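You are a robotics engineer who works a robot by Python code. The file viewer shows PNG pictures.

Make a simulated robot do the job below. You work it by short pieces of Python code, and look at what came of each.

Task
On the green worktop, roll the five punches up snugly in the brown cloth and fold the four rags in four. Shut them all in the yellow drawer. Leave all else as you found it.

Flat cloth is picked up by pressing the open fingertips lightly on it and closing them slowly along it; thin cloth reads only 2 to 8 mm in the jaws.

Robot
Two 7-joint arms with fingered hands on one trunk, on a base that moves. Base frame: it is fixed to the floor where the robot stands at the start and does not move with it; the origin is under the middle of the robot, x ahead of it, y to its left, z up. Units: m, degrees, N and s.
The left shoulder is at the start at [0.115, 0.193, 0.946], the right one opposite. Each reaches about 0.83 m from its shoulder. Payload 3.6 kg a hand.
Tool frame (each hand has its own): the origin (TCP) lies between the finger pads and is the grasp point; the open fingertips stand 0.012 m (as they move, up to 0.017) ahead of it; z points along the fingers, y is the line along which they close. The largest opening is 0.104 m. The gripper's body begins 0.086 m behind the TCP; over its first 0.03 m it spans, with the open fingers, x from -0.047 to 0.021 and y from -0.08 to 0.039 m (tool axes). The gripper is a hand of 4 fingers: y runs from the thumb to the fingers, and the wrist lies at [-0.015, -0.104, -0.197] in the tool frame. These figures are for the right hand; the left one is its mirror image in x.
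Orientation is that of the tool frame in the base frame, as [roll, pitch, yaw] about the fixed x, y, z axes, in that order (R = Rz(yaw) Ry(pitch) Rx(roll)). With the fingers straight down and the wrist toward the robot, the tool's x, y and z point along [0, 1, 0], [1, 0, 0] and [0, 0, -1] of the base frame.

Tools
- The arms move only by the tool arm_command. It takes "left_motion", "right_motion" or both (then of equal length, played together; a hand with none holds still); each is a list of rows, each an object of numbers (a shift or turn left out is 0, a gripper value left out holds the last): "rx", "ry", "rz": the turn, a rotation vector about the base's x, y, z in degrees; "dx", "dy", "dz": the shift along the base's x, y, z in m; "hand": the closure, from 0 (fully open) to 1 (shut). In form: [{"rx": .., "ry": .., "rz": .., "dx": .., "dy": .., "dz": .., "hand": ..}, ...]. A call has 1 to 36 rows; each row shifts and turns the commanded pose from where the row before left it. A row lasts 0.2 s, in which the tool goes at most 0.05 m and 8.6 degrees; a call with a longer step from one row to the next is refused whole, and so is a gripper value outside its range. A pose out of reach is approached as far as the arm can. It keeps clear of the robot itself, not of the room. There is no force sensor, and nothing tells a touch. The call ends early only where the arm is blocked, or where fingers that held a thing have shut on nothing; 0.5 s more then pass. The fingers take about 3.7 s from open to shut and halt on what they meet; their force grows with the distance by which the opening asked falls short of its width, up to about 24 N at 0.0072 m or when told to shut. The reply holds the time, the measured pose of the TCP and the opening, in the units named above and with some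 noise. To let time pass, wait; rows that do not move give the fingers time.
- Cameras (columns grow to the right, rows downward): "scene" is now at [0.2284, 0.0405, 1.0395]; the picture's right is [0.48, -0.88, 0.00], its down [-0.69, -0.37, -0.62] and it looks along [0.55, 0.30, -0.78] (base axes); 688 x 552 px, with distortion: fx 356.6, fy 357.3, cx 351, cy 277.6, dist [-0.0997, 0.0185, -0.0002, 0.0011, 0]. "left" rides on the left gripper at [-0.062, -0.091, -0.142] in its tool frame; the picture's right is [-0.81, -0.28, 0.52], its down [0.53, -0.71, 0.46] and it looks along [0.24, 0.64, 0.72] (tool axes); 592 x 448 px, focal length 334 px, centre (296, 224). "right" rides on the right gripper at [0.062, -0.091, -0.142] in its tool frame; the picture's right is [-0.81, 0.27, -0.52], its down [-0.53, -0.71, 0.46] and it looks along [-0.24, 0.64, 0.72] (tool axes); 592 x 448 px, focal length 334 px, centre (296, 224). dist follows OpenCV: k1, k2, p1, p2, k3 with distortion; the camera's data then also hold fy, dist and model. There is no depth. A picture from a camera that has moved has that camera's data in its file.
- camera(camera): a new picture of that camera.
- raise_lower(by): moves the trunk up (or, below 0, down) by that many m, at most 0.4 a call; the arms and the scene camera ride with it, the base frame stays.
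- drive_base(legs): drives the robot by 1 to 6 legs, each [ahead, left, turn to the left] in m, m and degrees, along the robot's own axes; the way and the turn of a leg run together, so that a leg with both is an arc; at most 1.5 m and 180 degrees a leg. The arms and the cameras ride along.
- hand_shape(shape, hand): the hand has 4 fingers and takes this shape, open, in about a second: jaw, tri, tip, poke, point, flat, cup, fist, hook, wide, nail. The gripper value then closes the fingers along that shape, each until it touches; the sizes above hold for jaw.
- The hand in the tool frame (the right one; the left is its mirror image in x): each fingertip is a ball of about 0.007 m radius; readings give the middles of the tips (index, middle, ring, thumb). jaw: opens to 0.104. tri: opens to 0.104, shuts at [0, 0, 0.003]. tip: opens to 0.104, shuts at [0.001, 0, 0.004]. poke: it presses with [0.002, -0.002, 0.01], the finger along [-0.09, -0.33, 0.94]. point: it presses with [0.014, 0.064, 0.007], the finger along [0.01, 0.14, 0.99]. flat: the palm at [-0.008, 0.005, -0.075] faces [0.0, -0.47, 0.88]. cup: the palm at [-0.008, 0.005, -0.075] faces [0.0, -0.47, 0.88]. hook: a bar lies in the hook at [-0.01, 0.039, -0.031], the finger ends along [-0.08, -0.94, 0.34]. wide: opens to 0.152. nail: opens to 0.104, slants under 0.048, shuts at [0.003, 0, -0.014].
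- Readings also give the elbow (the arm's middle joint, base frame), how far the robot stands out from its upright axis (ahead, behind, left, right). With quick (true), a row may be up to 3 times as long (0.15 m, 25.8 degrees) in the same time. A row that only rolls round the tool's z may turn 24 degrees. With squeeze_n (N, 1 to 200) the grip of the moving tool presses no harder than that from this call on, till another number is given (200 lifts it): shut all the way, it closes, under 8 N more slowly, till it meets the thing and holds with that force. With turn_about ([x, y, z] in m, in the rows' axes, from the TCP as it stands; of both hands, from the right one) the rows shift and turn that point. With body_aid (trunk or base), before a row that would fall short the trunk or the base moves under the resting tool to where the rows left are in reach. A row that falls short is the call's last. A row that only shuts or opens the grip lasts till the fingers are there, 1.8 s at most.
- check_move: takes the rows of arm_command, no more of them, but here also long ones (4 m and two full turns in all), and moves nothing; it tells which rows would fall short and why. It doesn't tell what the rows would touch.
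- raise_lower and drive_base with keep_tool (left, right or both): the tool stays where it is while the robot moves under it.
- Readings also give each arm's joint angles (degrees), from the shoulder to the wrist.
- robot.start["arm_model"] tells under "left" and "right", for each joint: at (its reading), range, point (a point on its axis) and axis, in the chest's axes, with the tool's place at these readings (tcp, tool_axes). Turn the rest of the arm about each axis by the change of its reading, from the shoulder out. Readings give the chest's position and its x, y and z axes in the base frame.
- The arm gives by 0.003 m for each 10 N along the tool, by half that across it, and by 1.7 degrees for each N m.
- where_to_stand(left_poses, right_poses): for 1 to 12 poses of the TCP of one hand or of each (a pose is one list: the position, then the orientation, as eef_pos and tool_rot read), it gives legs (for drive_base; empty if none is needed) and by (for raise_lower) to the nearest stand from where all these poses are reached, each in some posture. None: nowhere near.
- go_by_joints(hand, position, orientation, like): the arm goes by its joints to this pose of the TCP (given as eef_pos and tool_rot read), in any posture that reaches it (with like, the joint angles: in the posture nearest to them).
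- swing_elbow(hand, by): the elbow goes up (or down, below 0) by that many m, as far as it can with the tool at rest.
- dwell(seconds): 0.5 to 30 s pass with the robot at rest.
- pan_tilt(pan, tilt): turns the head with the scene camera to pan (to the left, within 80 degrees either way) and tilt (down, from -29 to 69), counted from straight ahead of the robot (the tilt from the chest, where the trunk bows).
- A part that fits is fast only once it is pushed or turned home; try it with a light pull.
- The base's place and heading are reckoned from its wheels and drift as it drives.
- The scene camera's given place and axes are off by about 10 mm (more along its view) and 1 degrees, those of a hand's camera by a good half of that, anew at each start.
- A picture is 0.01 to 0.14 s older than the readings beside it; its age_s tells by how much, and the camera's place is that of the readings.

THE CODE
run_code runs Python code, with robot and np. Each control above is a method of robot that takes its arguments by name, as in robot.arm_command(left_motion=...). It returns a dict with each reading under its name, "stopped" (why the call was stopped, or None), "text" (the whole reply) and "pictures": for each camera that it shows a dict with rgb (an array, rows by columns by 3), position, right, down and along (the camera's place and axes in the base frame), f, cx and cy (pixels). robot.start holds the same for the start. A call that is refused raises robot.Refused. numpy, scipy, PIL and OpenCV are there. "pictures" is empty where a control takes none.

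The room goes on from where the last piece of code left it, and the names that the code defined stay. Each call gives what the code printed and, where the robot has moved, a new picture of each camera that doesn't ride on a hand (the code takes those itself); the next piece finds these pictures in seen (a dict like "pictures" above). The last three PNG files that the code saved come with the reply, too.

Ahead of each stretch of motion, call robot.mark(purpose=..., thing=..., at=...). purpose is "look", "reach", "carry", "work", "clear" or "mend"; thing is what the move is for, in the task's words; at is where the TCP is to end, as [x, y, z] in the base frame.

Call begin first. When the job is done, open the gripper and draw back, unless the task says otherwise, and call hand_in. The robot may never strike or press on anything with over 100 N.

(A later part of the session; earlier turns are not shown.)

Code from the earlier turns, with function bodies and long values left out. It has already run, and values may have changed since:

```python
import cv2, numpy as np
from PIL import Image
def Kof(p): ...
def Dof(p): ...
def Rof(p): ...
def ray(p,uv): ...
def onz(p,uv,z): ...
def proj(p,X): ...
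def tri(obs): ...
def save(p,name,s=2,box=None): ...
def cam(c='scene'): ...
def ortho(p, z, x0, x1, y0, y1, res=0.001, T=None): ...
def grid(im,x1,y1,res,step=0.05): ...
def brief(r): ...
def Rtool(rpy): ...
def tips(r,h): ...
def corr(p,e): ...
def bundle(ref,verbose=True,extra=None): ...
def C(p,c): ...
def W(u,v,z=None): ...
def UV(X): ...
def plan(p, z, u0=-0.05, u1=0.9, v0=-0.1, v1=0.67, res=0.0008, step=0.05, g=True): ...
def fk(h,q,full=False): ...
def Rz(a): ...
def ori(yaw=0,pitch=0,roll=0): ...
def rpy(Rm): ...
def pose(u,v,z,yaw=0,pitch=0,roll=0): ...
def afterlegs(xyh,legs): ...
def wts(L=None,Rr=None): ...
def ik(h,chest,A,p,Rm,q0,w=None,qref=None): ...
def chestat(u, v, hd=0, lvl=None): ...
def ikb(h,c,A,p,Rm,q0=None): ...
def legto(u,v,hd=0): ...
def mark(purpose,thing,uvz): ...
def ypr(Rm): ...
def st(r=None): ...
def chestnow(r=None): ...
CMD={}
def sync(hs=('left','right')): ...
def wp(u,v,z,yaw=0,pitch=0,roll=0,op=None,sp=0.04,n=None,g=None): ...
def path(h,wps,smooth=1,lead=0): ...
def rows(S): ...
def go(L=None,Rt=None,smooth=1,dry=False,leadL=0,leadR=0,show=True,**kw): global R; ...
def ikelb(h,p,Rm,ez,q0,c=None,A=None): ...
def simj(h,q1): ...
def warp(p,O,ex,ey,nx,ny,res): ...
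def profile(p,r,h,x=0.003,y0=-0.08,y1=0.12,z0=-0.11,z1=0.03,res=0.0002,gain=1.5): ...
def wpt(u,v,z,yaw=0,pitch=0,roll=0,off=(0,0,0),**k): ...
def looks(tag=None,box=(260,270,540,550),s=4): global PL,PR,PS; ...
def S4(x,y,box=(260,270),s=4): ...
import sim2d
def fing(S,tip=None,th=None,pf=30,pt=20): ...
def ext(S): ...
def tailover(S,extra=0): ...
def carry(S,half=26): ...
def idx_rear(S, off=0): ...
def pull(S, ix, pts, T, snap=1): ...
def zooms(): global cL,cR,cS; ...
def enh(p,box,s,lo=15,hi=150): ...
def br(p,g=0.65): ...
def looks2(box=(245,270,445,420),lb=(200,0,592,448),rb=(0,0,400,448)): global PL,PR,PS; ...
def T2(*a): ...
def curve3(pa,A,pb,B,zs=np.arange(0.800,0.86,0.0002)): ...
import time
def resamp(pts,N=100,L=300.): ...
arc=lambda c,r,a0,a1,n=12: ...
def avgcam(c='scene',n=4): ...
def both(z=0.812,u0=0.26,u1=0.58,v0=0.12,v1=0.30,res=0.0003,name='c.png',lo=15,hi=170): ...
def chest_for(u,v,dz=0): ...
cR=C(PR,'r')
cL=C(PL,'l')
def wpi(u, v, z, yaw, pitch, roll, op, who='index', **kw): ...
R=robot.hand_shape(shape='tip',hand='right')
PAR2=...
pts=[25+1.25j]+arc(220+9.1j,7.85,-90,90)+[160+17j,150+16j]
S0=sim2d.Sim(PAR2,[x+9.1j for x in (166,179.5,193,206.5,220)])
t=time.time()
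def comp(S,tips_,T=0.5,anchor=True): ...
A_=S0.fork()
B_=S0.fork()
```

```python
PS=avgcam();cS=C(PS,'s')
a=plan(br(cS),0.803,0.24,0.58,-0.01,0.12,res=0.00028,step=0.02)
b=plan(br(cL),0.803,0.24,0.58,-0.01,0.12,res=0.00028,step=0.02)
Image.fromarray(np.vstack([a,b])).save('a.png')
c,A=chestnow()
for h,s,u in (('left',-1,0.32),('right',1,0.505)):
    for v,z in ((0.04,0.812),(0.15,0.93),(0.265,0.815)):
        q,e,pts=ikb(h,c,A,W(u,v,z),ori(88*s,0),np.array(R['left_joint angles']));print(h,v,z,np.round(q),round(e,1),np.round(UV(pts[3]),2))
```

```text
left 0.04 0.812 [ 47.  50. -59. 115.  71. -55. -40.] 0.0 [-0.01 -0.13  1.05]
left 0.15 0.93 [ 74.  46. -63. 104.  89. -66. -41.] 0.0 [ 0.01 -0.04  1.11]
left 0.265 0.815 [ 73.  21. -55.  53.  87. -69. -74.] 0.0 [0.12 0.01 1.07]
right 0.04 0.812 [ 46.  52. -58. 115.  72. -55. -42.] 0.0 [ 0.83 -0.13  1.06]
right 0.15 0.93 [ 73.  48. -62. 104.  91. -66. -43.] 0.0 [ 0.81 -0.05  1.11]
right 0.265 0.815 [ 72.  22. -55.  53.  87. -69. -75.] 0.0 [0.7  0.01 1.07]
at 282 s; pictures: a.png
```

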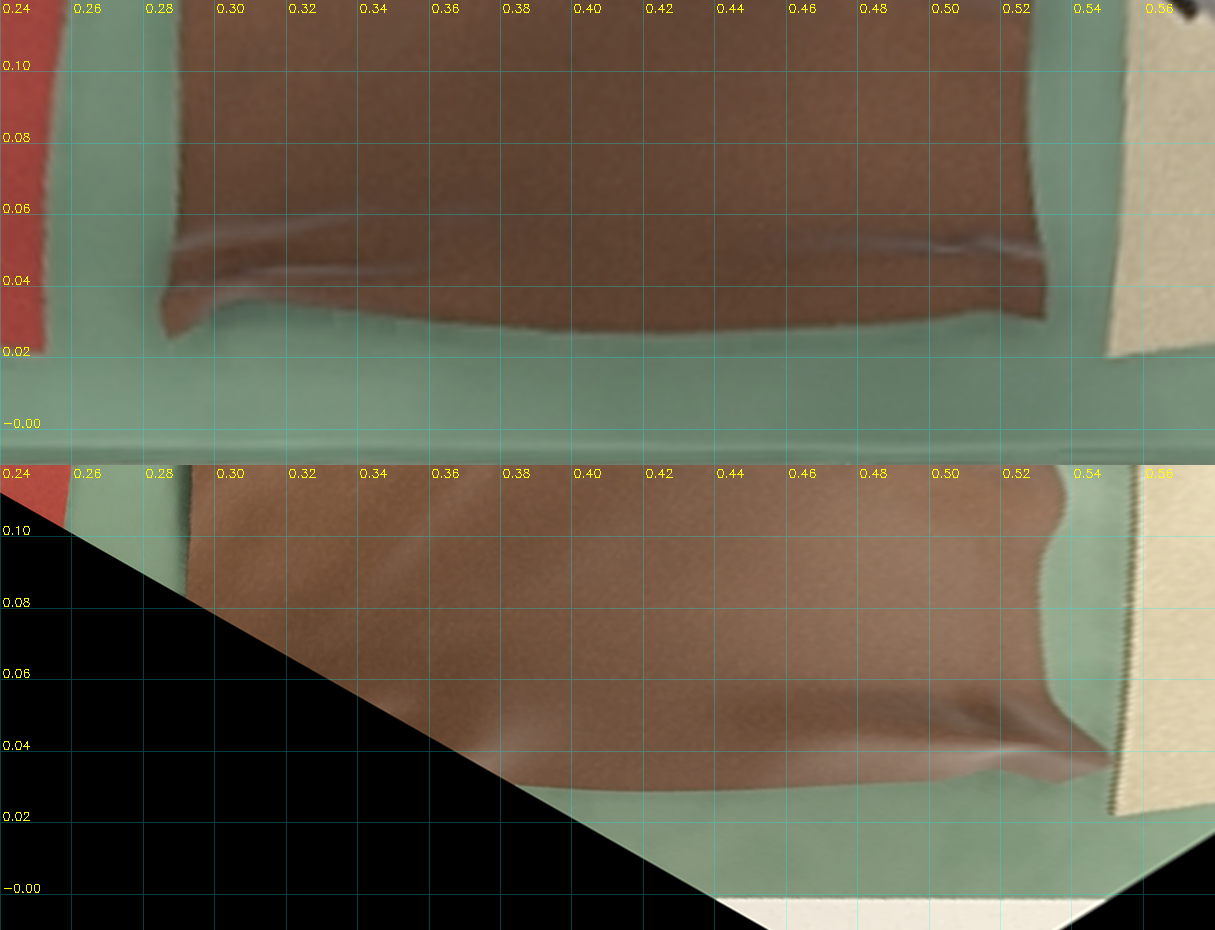

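```python
mark('reach','near edge of the brown cloth',(0.505,0.037,0.812))
go(L=[wp(0.323,0.16,0.885,-84,0,op=0.032,n=6),wp(0.320,0.06,0.865,-88,0,n=8),wp(0.320,0.037,0.832,-88,0,n=4)],
   Rt=[wp(0.512,0.157,0.824,0,-2,2,op=0.012,n=3),wp(0.512,0.150,0.85,8,-2,1,op=0.022,n=3),wp(0.508,0.06,0.865,66,0,op=0.032,n=8),wp(0.505,0.037,0.832,88,0,n=4)],squeeze_n=4)
for h in ('left','right'): print(h,np.round([UV(x) for x in tips(R,h)[[0,3]]],4))
looks2(box=(235,290,465,470),lb=(100,0,592,448),rb=(0,0,492,448))
Image.fromarray(np.hstack([plan(br(cL),0.803,0.26,0.42,-0.005,0.12,res=0.00025,step=0.01),plan(br(cR),0.803,0.40,0.56,-0.005,0.12,res=0.00025,step=0.01)])).save('c.png')
```

```text
left uvz [0.3198 0.037  0.8327] ypr [-87.8   0.3  -0. ] open 0.031 tip q [ 32.  41. -37. 119.  66. -72. -44.] elb [ 0.02 -0.17  1.01]
right uvz [0.5056 0.0369 0.8319] ypr [88.   0.2 -0.1] open 0.031 tip q [ 47.  54. -57. 119.  73. -56. -40.] elb [ 0.84 -0.13  1.07]
t 285.9 base [ 0.4035 -0.287 ] 0.3 chest [ 0.4064 -0.2569  1.2491]
 err left [-0.2  0.   0.7] tips z [0.8216 0.8726 0.8809 0.8226]
 err right [ 0.6 -0.1 -0.1] tips z [0.8212 0.8723 0.88   0.8218]
left [[0.3426 0.0376 0.8286]
 [0.2955 0.0357 0.8296]]
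right [[0.4833 0.0372 0.8282]
 [0.5282 0.0354 0.8288]]
at 286 s; pictures: scene, a.png, b.png, c.png
```

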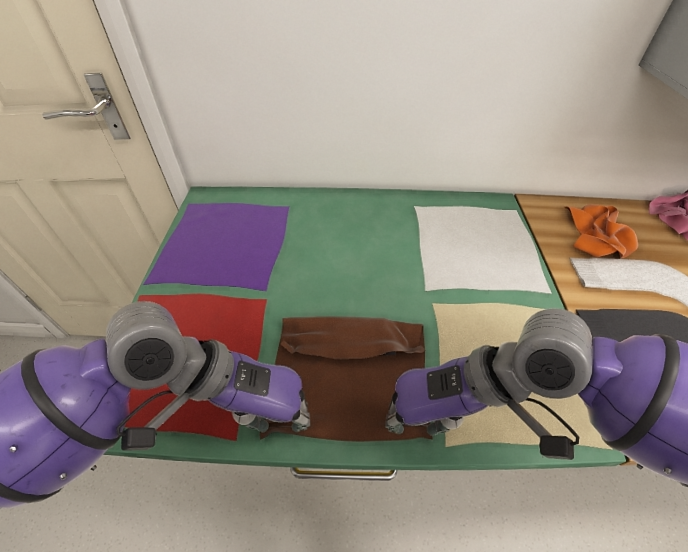

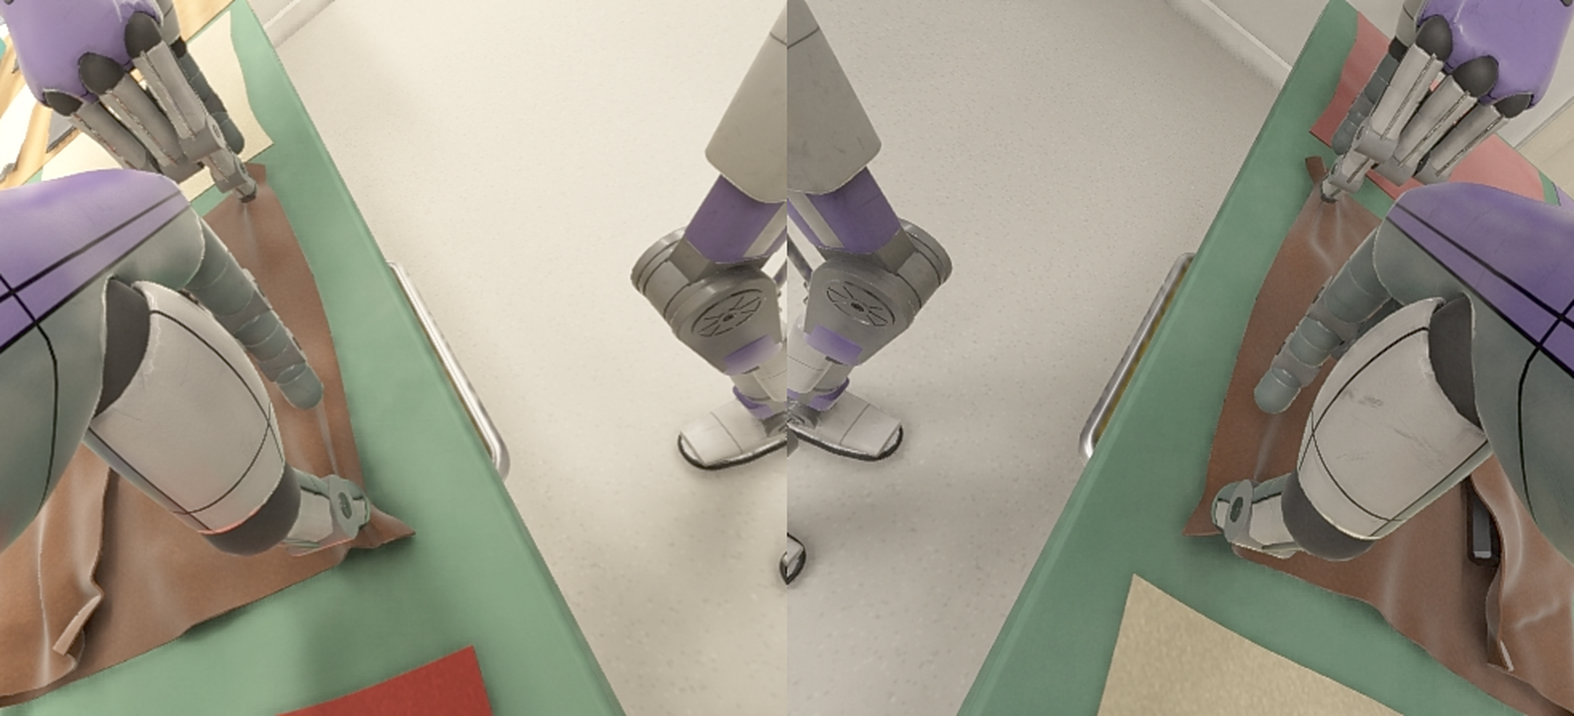

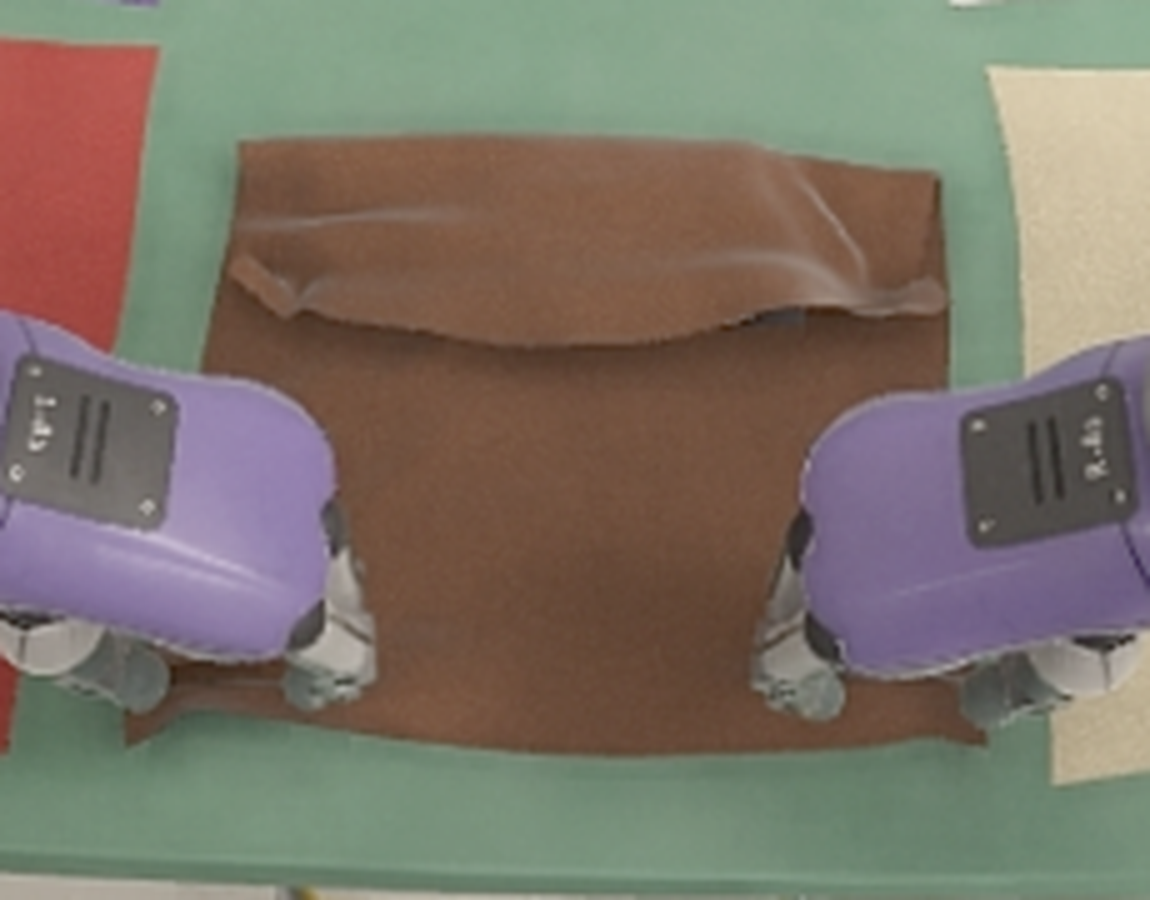

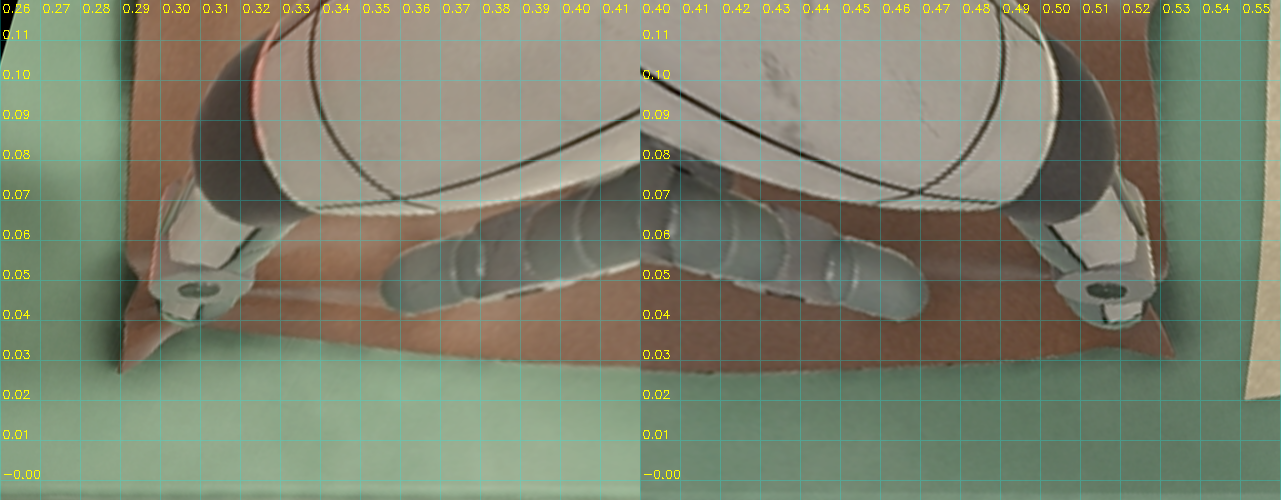

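```python
go(L=[wp(0.321,0.043,0.819,-88,0,n=2),wp(0.321,0.039,0.8120,-88,0,n=3)],Rt=[wp(0.503,0.040,0.819,88,0,n=2),wp(0.503,0.036,0.8120,88,0,n=3)],squeeze_n=4)
for h in ('left','right'): print(h,np.round([UV(x) for x in tips(R,h)[[0,3]]],4))
PL=cam('left');PR=cam('right');zooms();a=np.hstack([enh(PL,(230,190,400,380),4,15,190),enh(PR,(192,190,362,380),4,15,170)])
Image.fromarray(a).save('a.png')
```

```text
left uvz [0.3205 0.039  0.813 ] ypr [-87.8   0.3  -0.1] open 0.0313 tip q [ 32.  40. -38. 115.  65. -69. -47.] elb [ 0.03 -0.17  1.  ]
right uvz [0.5035 0.036  0.8128] ypr [88.   0.2 -0. ] open 0.0313 tip q [ 46.  52. -58. 116.  72. -54. -42.] elb [ 0.83 -0.13  1.06]
t 287.4 base [ 0.4035 -0.287 ] 0.3 chest [ 0.4064 -0.257   1.2491]
 err left [-0.5  0.   1. ] tips z [0.8019 0.8529 0.8612 0.8029]
 err right [0.5 0.  0.8] tips z [0.8021 0.8532 0.861  0.8027]
left [[0.3433 0.0396 0.8089]
 [0.2962 0.0377 0.8099]]
right [[0.4812 0.0363 0.8091]
 [0.526  0.0344 0.8097]]
at 287 s; pictures: scene, a.png
```

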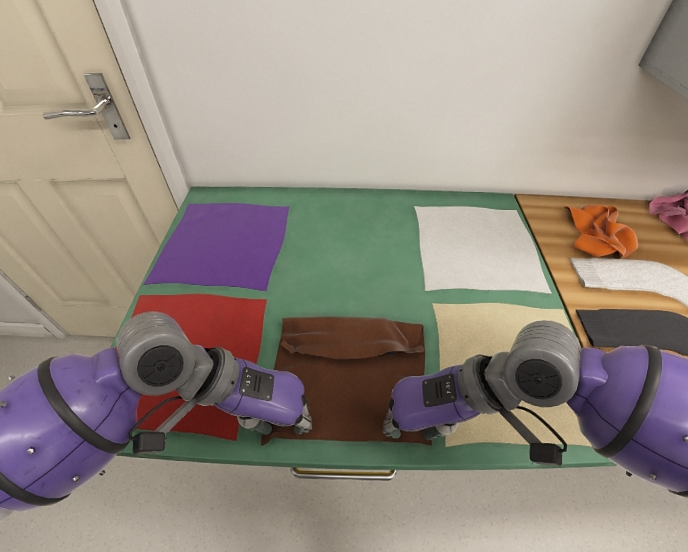

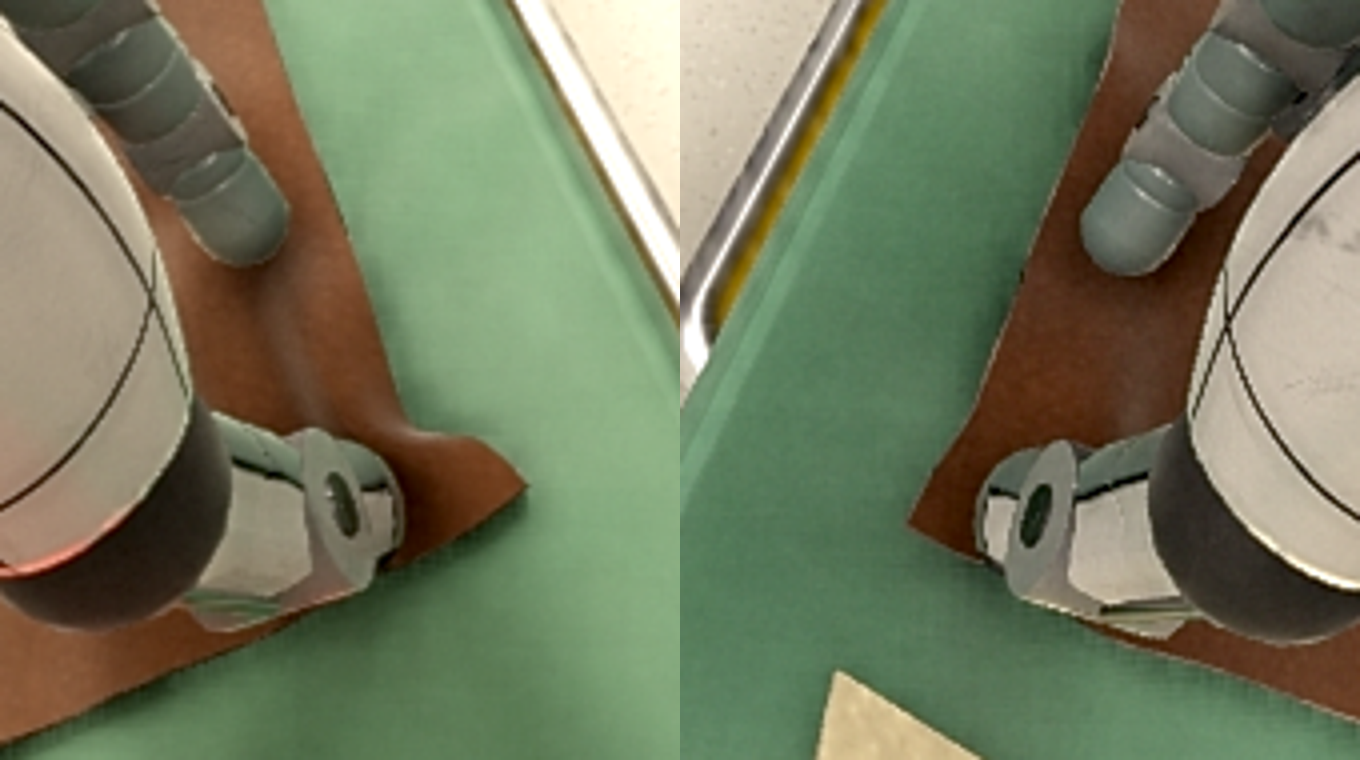

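```python
go(L=[wp(0.321,0.039,0.8119,-88,0.8,n=1),wp(0.331,0.0393,0.8118,-88,0.8,g=1,n=10),wp(0.331,0.0393,0.8118,-88,0.8,n=1)],Rt=[wp(0.503,0.036,0.8119,88,0.8,n=1),wp(0.493,0.0363,0.8118,88,0.8,g=1,n=10),wp(0.493,0.0363,0.8118,88,0.8,n=1)],squeeze_n=4,smooth=0)
print(R['left_fingertips'],R['right_fingertips'])
PL=cam('left');PR=cam('right');zooms();a=np.hstack([enh(PL,(230,190,400,380),4,15,190),enh(PR,(192,190,362,380),4,15,170)])
Image.fromarray(a).save('a.png')
```

```text
left uvz [0.3299 0.039  0.8128] ypr [-87.8   0.8  -0. ] open 0.0159 tip q [ 32.  39. -38. 115.  64. -69. -46.] elb [ 0.03 -0.17  1.  ]
right uvz [0.4929 0.036  0.8121] ypr [88.   0.7 -0. ] open 0.0096 tip q [ 46.  51. -58. 116.  71. -54. -41.] elb [ 0.82 -0.13  1.05]
t 290.3 base [ 0.4035 -0.287 ] 0.3 chest [ 0.4064 -0.257   1.2491]
 err left [-1.1 -0.3  1. ] tips z [0.804  0.8605 0.8676 0.8051]
 err right [-0.1 -0.3  0.3] tips z [0.8022 0.8603 0.8674 0.8028]
[[-0.0013, 0.0091, 0.0019], [0.0086, -0.0031, -0.0547], [0.0252, -0.0053, -0.0619], [-0.0015, -0.01, 0.0006]] [[0.0, 0.0071, 0.003], [-0.0082, -0.0041, -0.0553], [-0.025, -0.0064, -0.0624], [-0.0004, -0.0088, 0.0022]]
at 290 s; pictures: scene, a.png
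```

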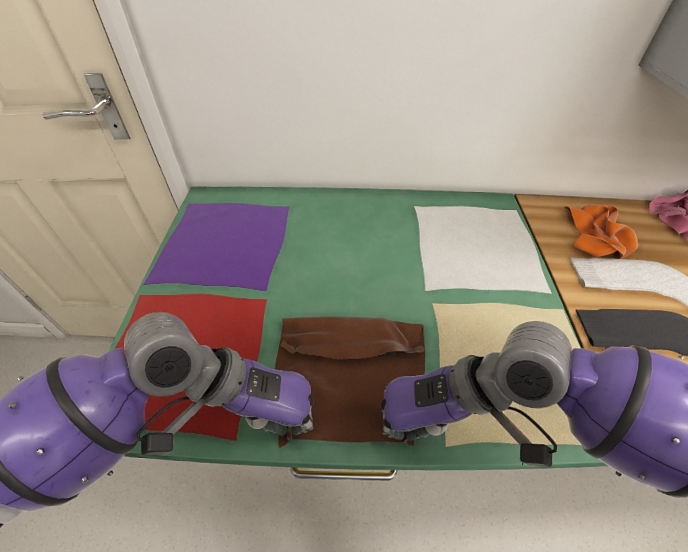

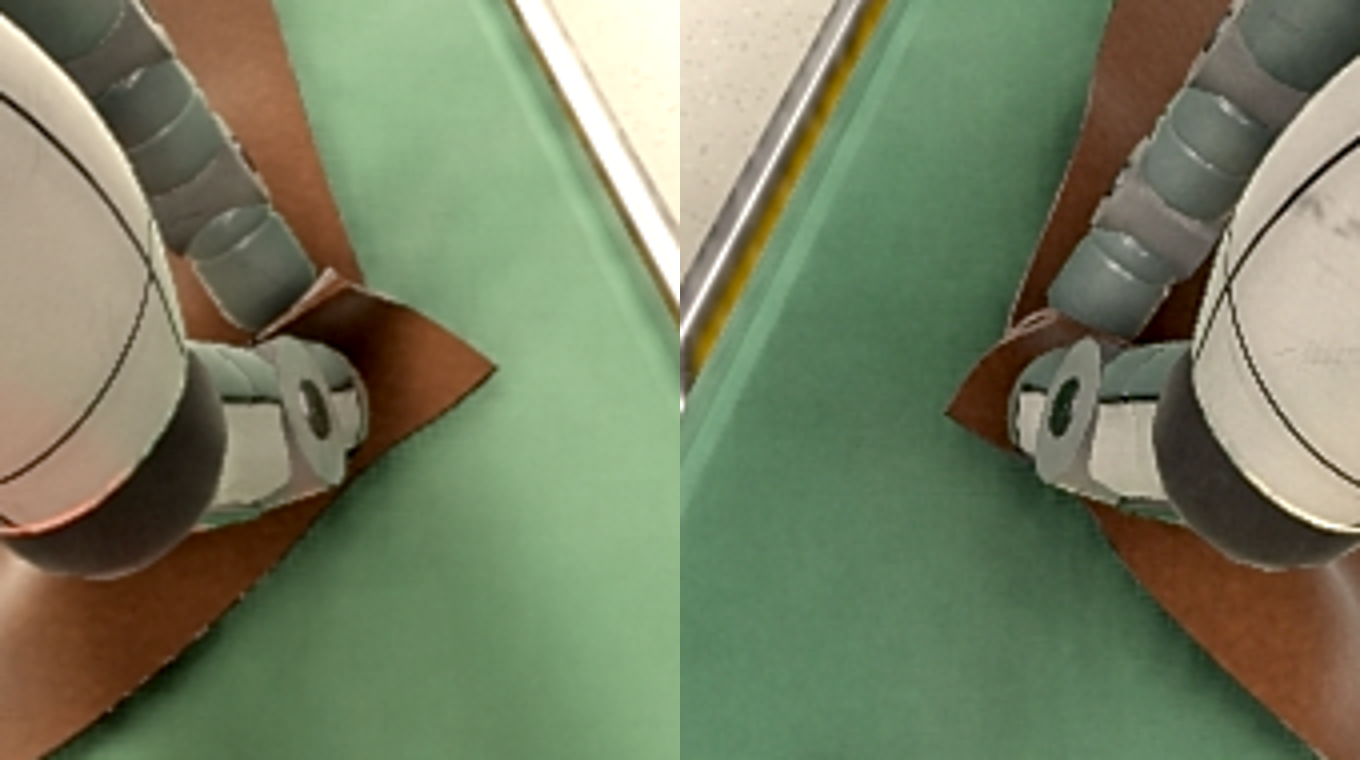

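```python
mark('work','the brown cloth, round the punches',(0.503,0.25,0.87))
pth=[(0.040,0.8125,1),(0.046,0.835,2),(0.066,0.869,3),(0.105,0.906,3),(0.156,0.921,3),(0.212,0.905,3),(0.248,0.870,3)]
ul=[0.331,0.329,0.327,0.327,0.327,0.327,0.327];ur=[0.493,0.497,0.501,0.503,0.503,0.503,0.503]
go(L=[wp(u,v,z,-88,0.5,n=n) for u,(v,z,n) in zip(ul,pth)],Rt=[wp(u,v,z,88,0.5,n=n) for u,(v,z,n) in zip(ur,pth)],squeeze_n=7)
print(R['left_fingertips'],R['right_fingertips'])
looks2(box=(245,260,455,420),lb=(200,0,592,448),rb=(0,0,392,448));both(z=0.815,v0=0.12,v1=0.28)
```

```text
left uvz [0.3265 0.2477 0.8703] ypr [-87.9   0.4   0.2] open 0.0035 tip q [ 66.  21. -39.  69.  74. -81. -64.] elb [ 0.12 -0.01  1.05]
right uvz [0.5033 0.2466 0.8703] ypr [88.1  0.4 -0.1] open 0.0081 tip q [ 72.  29. -54.  70.  87. -72. -64.] elb [ 0.73 -0.    1.08]
t 294.6 base [ 0.4035 -0.287 ] 0.3 chest [ 0.4064 -0.2572  1.2485]
 err left [-0.5 -0.3  0.3] tips z [0.8594 0.9214 0.9294 0.8616]
 err right [ 0.3 -1.4  0.3] tips z [0.8603 0.9217 0.9293 0.861 ]
[[-0.0009, 0.0079, 0.004], [0.0095, -0.0037, -0.0582], [0.0249, -0.0037, -0.0662], [0.0003, -0.0076, 0.0016]] [[0.0, 0.0071, 0.003], [-0.0076, -0.0027, -0.0584], [-0.0256, -0.0046, -0.0661], [-0.0004, -0.0088, 0.0022]]
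at 295 s; pictures: scene, a.png, b.png, c.png
```

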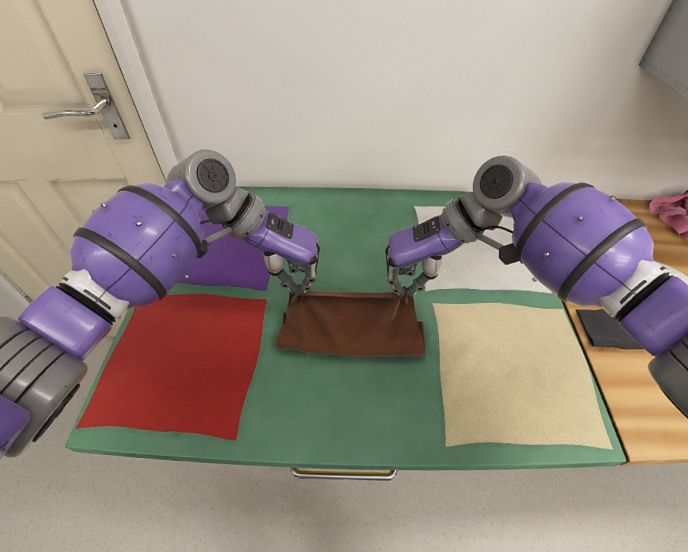

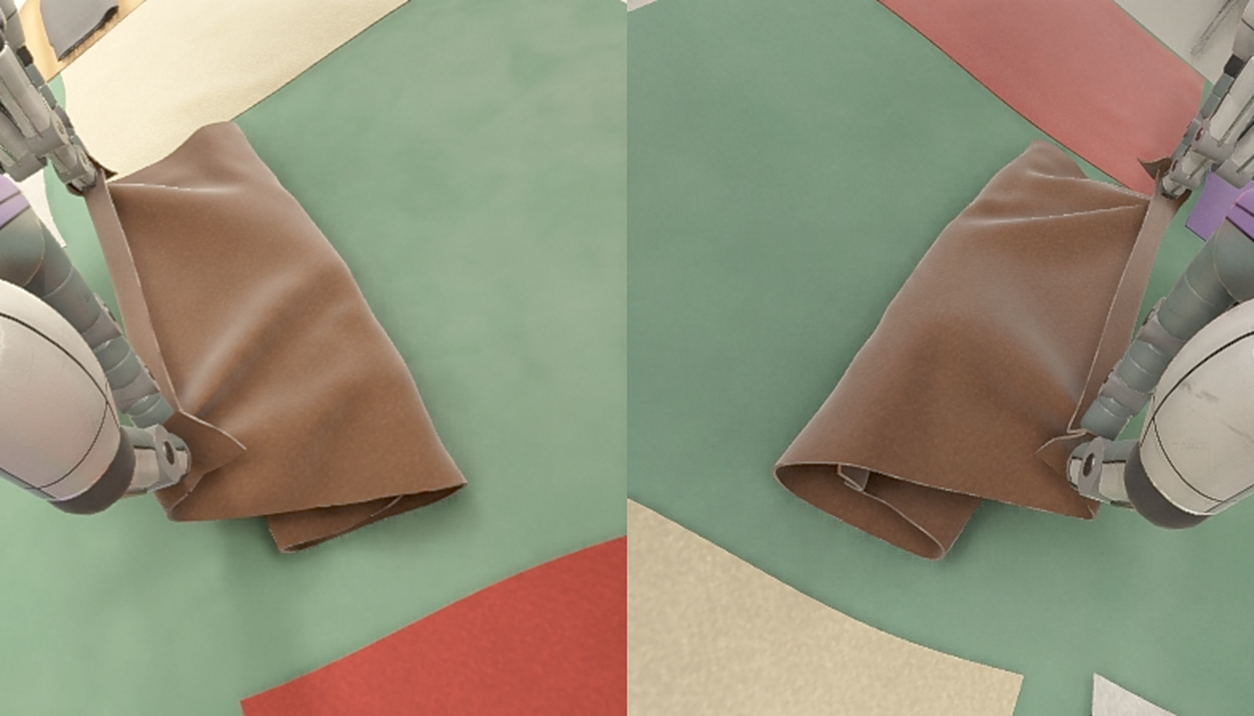

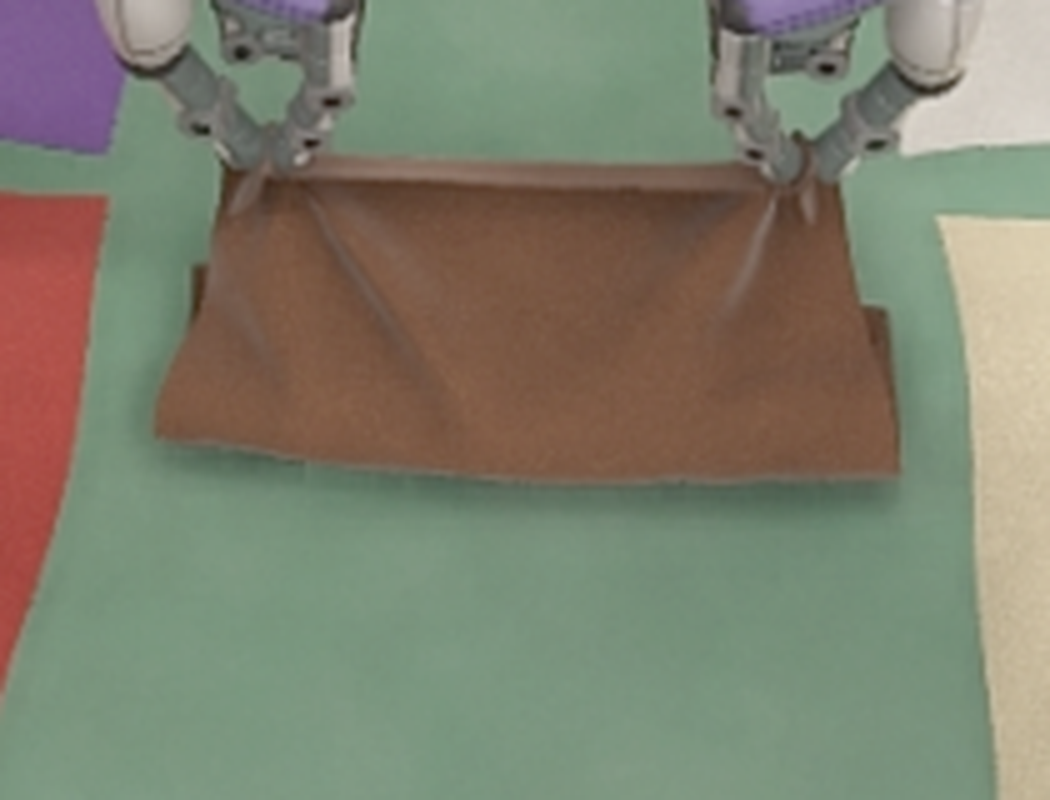

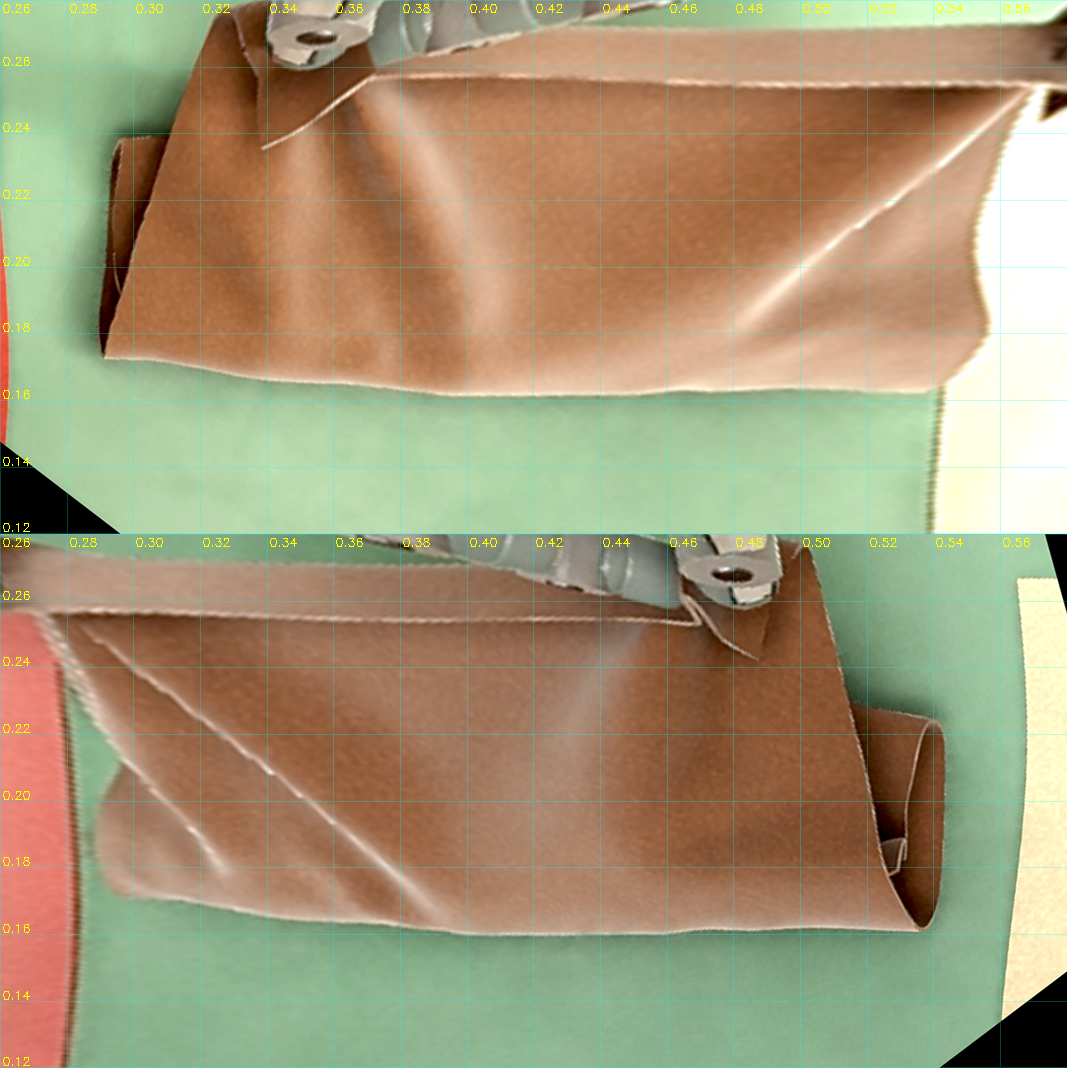

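```python
mark('work','the brown cloth, round the punches',(0.505,0.256,0.816))
go(L=[wp(0.327,0.258,0.842,-88,0.5,n=2),wp(0.326,0.257,0.822,-88,0.5,n=2),wp(0.326,0.256,0.816,-88,0.5,n=1)],Rt=[wp(0.503,0.257,0.842,88,0.5,n=2),wp(0.504,0.256,0.822,88,0.5,n=2),wp(0.504,0.255,0.816,88,0.5,n=1)],squeeze_n=7,show=False)
mark('clear','the brown cloth',(0.515,0.25,0.865))
go(L=[wp(0.314,0.258,0.816,-88,0.5,op=0.026,n=5),wp(0.312,0.256,0.84,-86,0,op=0.032,n=2),wp(0.312,0.25,0.868,-80,0,op=0.04,n=2)],Rt=[wp(0.516,0.257,0.816,88,0.5,op=0.026,n=5),wp(0.518,0.255,0.84,86,0,op=0.032,n=2),wp(0.518,0.25,0.868,80,0,op=0.04,n=2)],squeeze_n=7)
looks2(box=(245,270,455,400),lb=(200,0,592,448),rb=(0,0,392,448));both(z=0.808,v0=0.14,v1=0.30)
```

```text
left uvz [0.311  0.2499 0.8688] ypr [-79.9  -0.2  -0.2] open 0.0391 tip q [ 63.  24. -37.  74.  71. -78. -56.] elb [ 0.1  -0.02  1.04]
right uvz [0.5183 0.2495 0.8683] ypr [80.2  0.1  0.1] open 0.0389 tip q [ 71.  33. -54.  74.  86. -68. -56.] elb [ 0.75 -0.02  1.08]
t 298.5 base [ 0.4035 -0.287 ] 0.3 chest [ 0.4063 -0.2569  1.2488]
 err left [-1.  -0.1  0.8] tips z [0.8575 0.9088 0.917  0.859 ]
 err right [ 0.3 -0.5  0.3] tips z [0.8571 0.9084 0.9168 0.8578]
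at 298 s; pictures: scene, a.png, b.png, c.png
```

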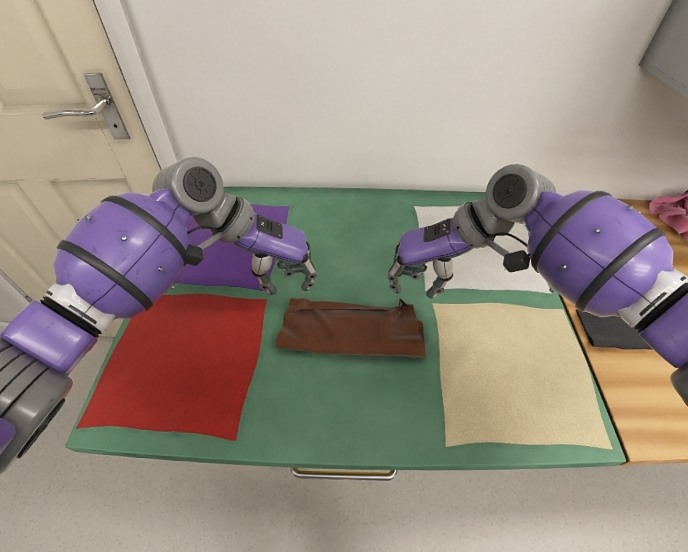

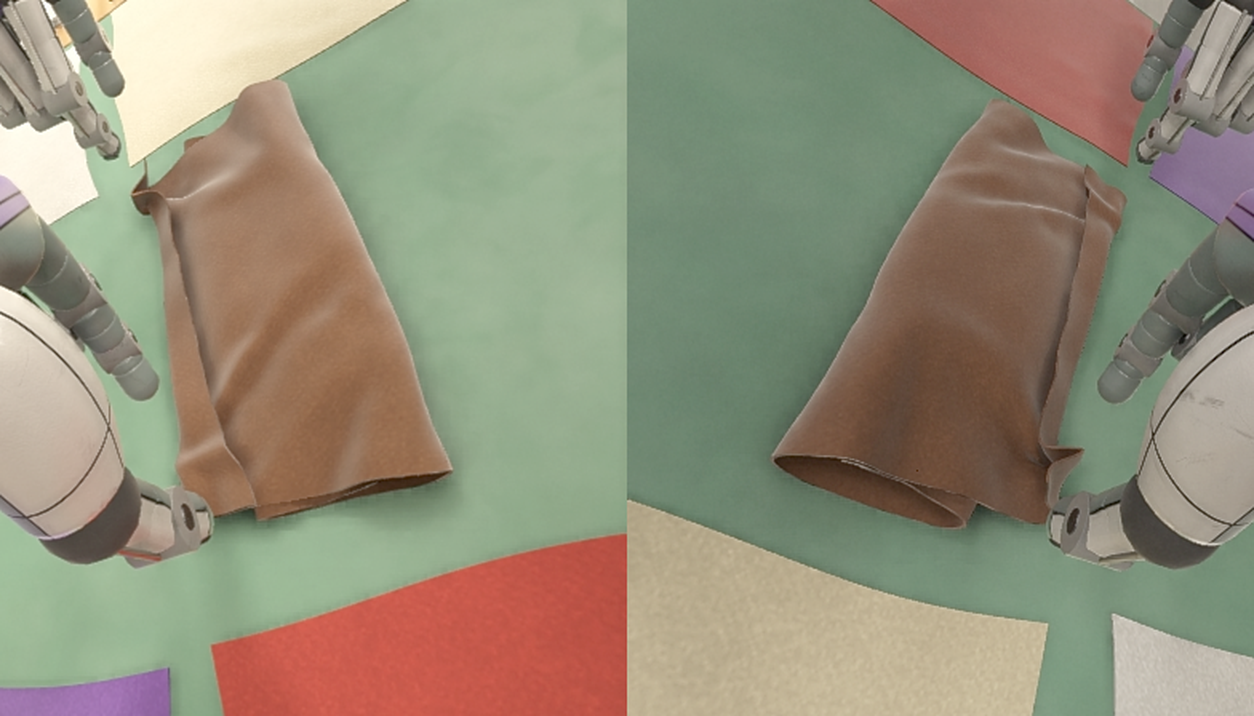

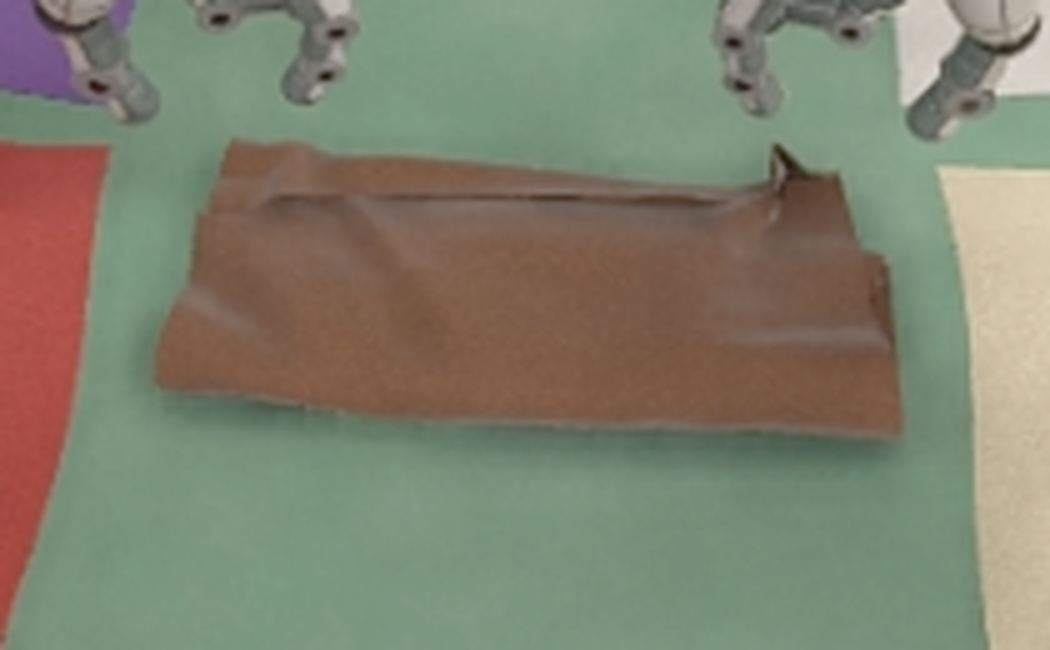

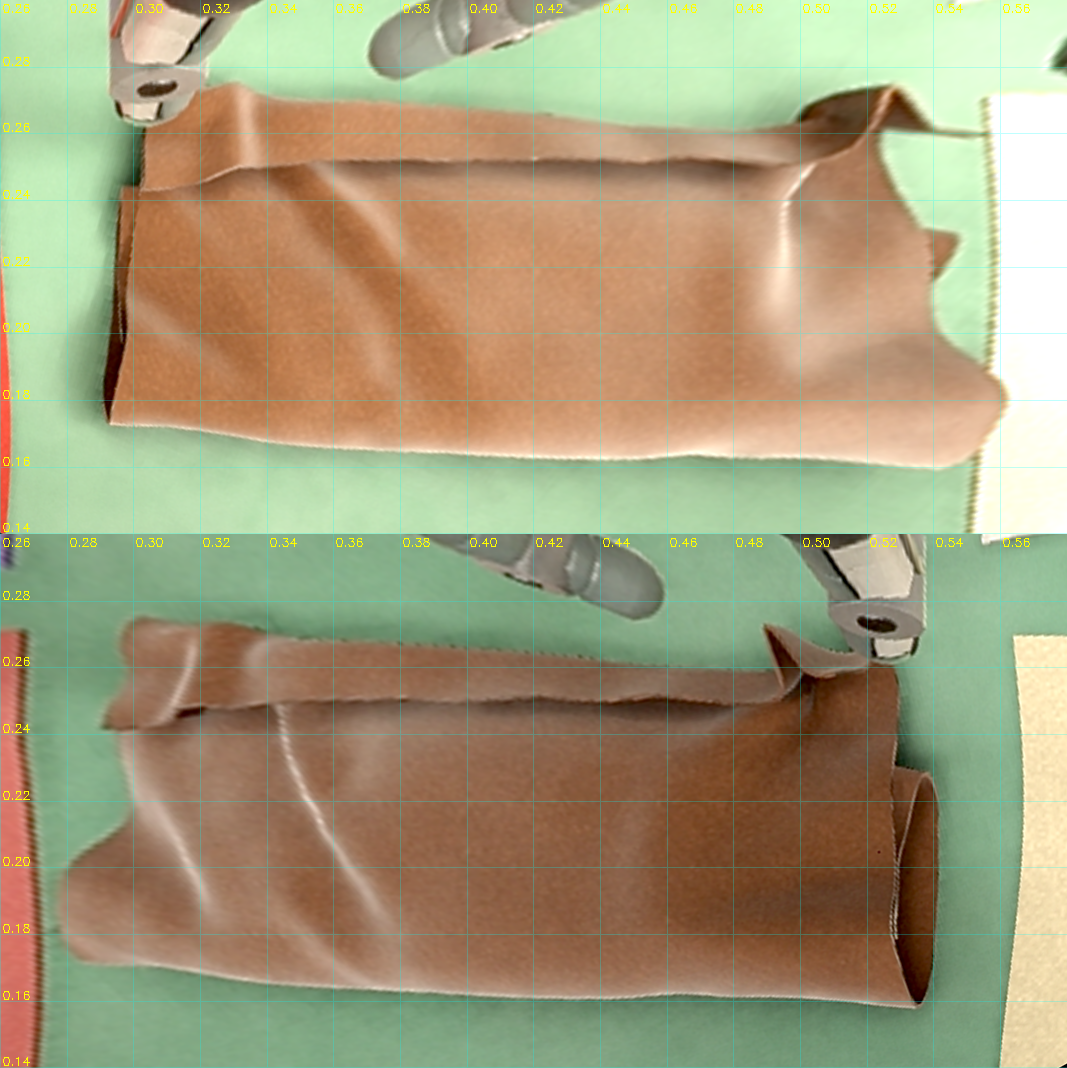

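```python
mark('work','the roll of punches',(0.432,0.228,0.829))
go(L=[wp(0.27,0.22,0.885,-80,0,op=0.035,n=4),wp(0.245,0.19,0.89,-80,0,n=5)],Rt=[wp(0.445,0.232,0.858,88,0,op=0.046,n=4),wp(0.432,0.227,0.838,88,0.5,n=2),wp(0.432,0.227,0.8292,88,0.5,n=3)],squeeze_n=7)
print(np.round([UV(x) for x in tips(R,'right')[[0,3]]],4))
looks2(box=(245,270,455,420),lb=(200,0,592,448),rb=(0,0,392,448))
```

```text
left uvz [0.2442 0.19   0.8905] ypr [-79.9  -0.2  -0.2] open 0.0357 tip q [ 53.  38. -30.  92.  77. -81. -53.] elb [ 0.03 -0.08  1.04]
right uvz [0.4319 0.2265 0.8294] ypr [88.1  0.6  0.1] open 0.0449 tip q [ 69.  22. -58.  70.  81. -66. -58.] elb [ 0.69 -0.    1.06]
t 300.7 base [ 0.4035 -0.287 ] 0.3 chest [ 0.4063 -0.2568  1.2488]
 err left [-0.8  0.   0.5] tips z [0.8787 0.9303 0.9387 0.8805]
 err right [-0.1 -0.5  0.2] tips z [0.819  0.8695 0.8779 0.819 ]
[[0.4027 0.2277 0.826 ]
 [0.4624 0.2263 0.826 ]]
at 301 s; pictures: scene, a.png, b.png
```

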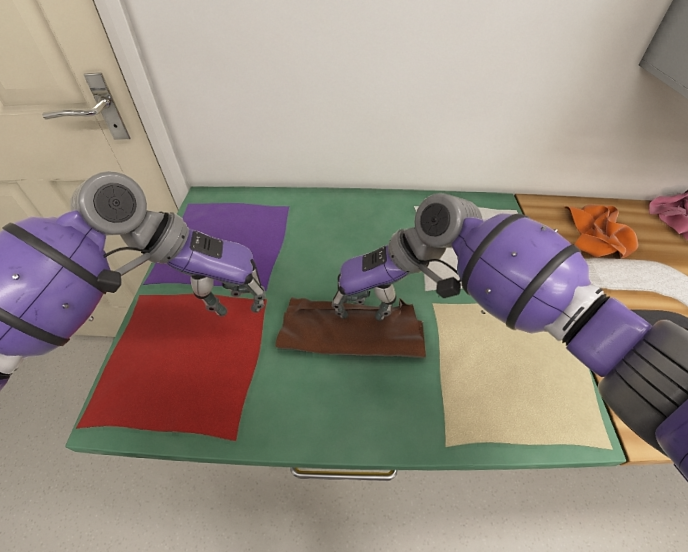

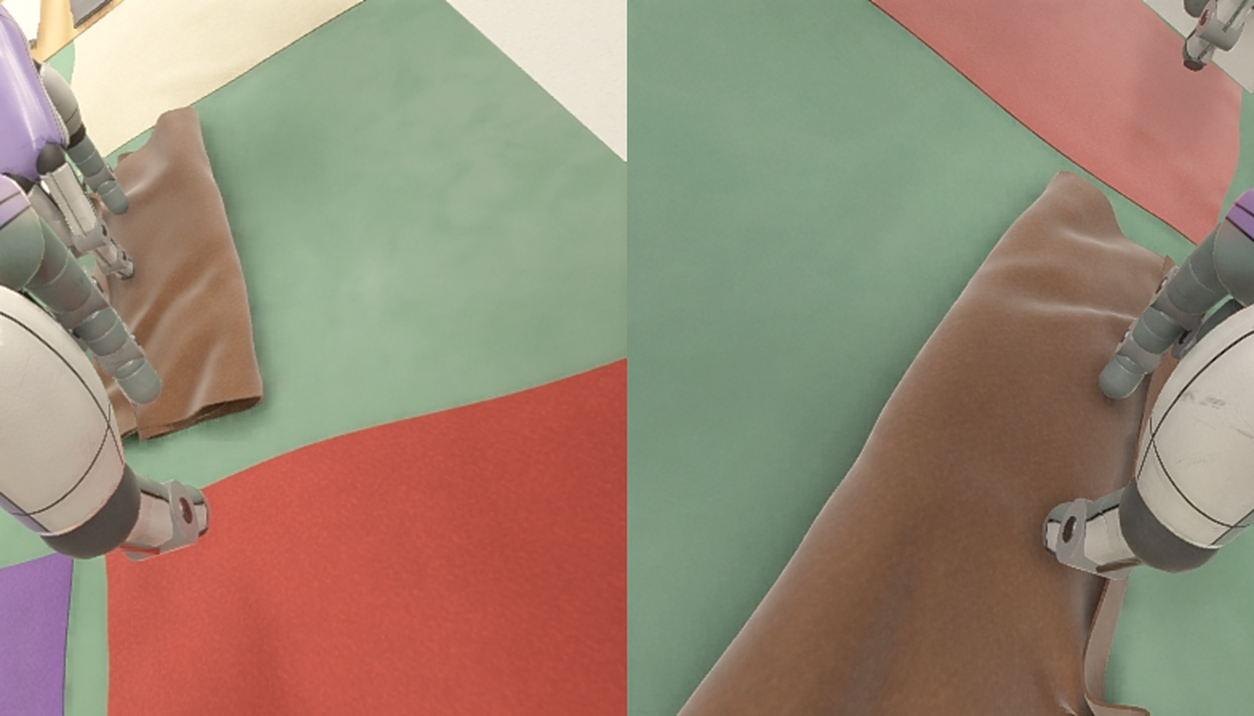

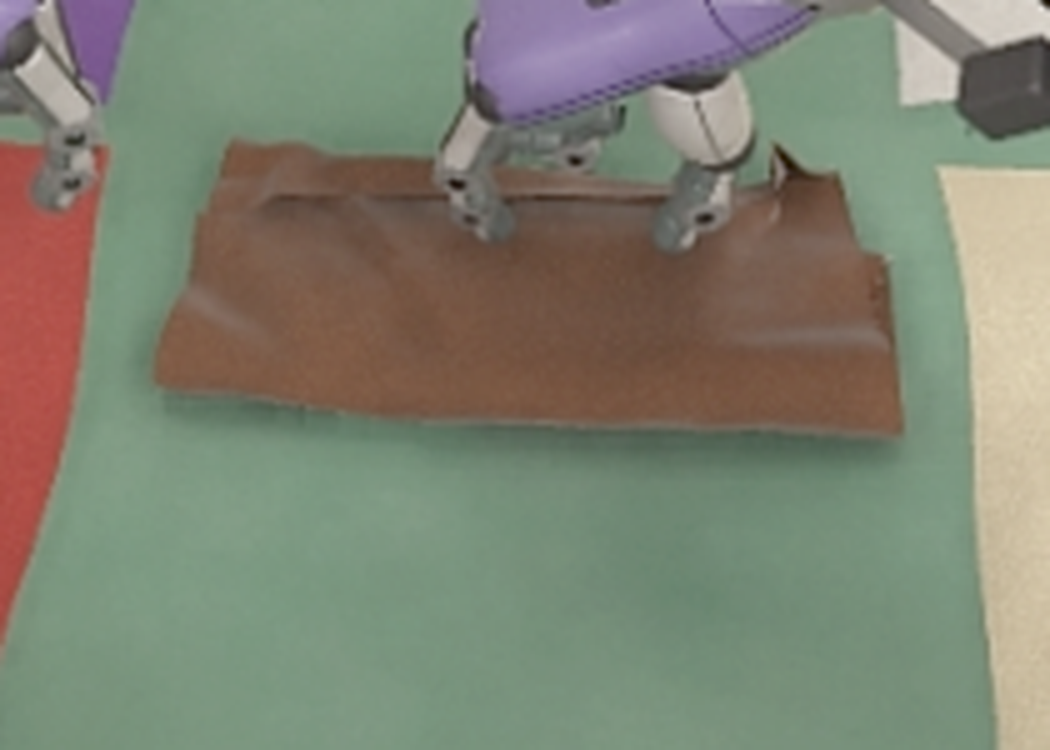

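```python
mark('work','the roll of punches',(0.432,0.18,0.827))
go(Rt=[wp(0.432,0.226,0.8272,88,0.5,n=2),wp(0.432,0.18,0.8270,88,0.5,n=6)],squeeze_n=7)
print(np.round([UV(x) for x in tips(R,'right')[[0,3]]],4))
looks2(box=(245,270,455,420),lb=(200,0,592,448),rb=(0,0,392,448))
```

```text
left uvz [0.2442 0.1899 0.8906] ypr [-79.9  -0.2  -0.2] open 0.0357 tip q [ 54.  38. -30.  92.  77. -81. -53.] elb [ 0.03 -0.08  1.04]
right uvz [0.4321 0.1799 0.8274] ypr [88.1  0.5  0.1] open 0.0452 tip q [ 65.  29. -60.  84.  79. -63. -50.] elb [ 0.73 -0.03  1.05]
t 302.8 base [ 0.4035 -0.287 ] 0.3 chest [ 0.4064 -0.257   1.2489]
 err right [ 0.1 -0.1  0.4] tips z [0.817  0.8675 0.8759 0.817 ]
[[0.4029 0.1811 0.824 ]
 [0.4626 0.1797 0.824 ]]
at 303 s; pictures: scene, a.png, b.png
```

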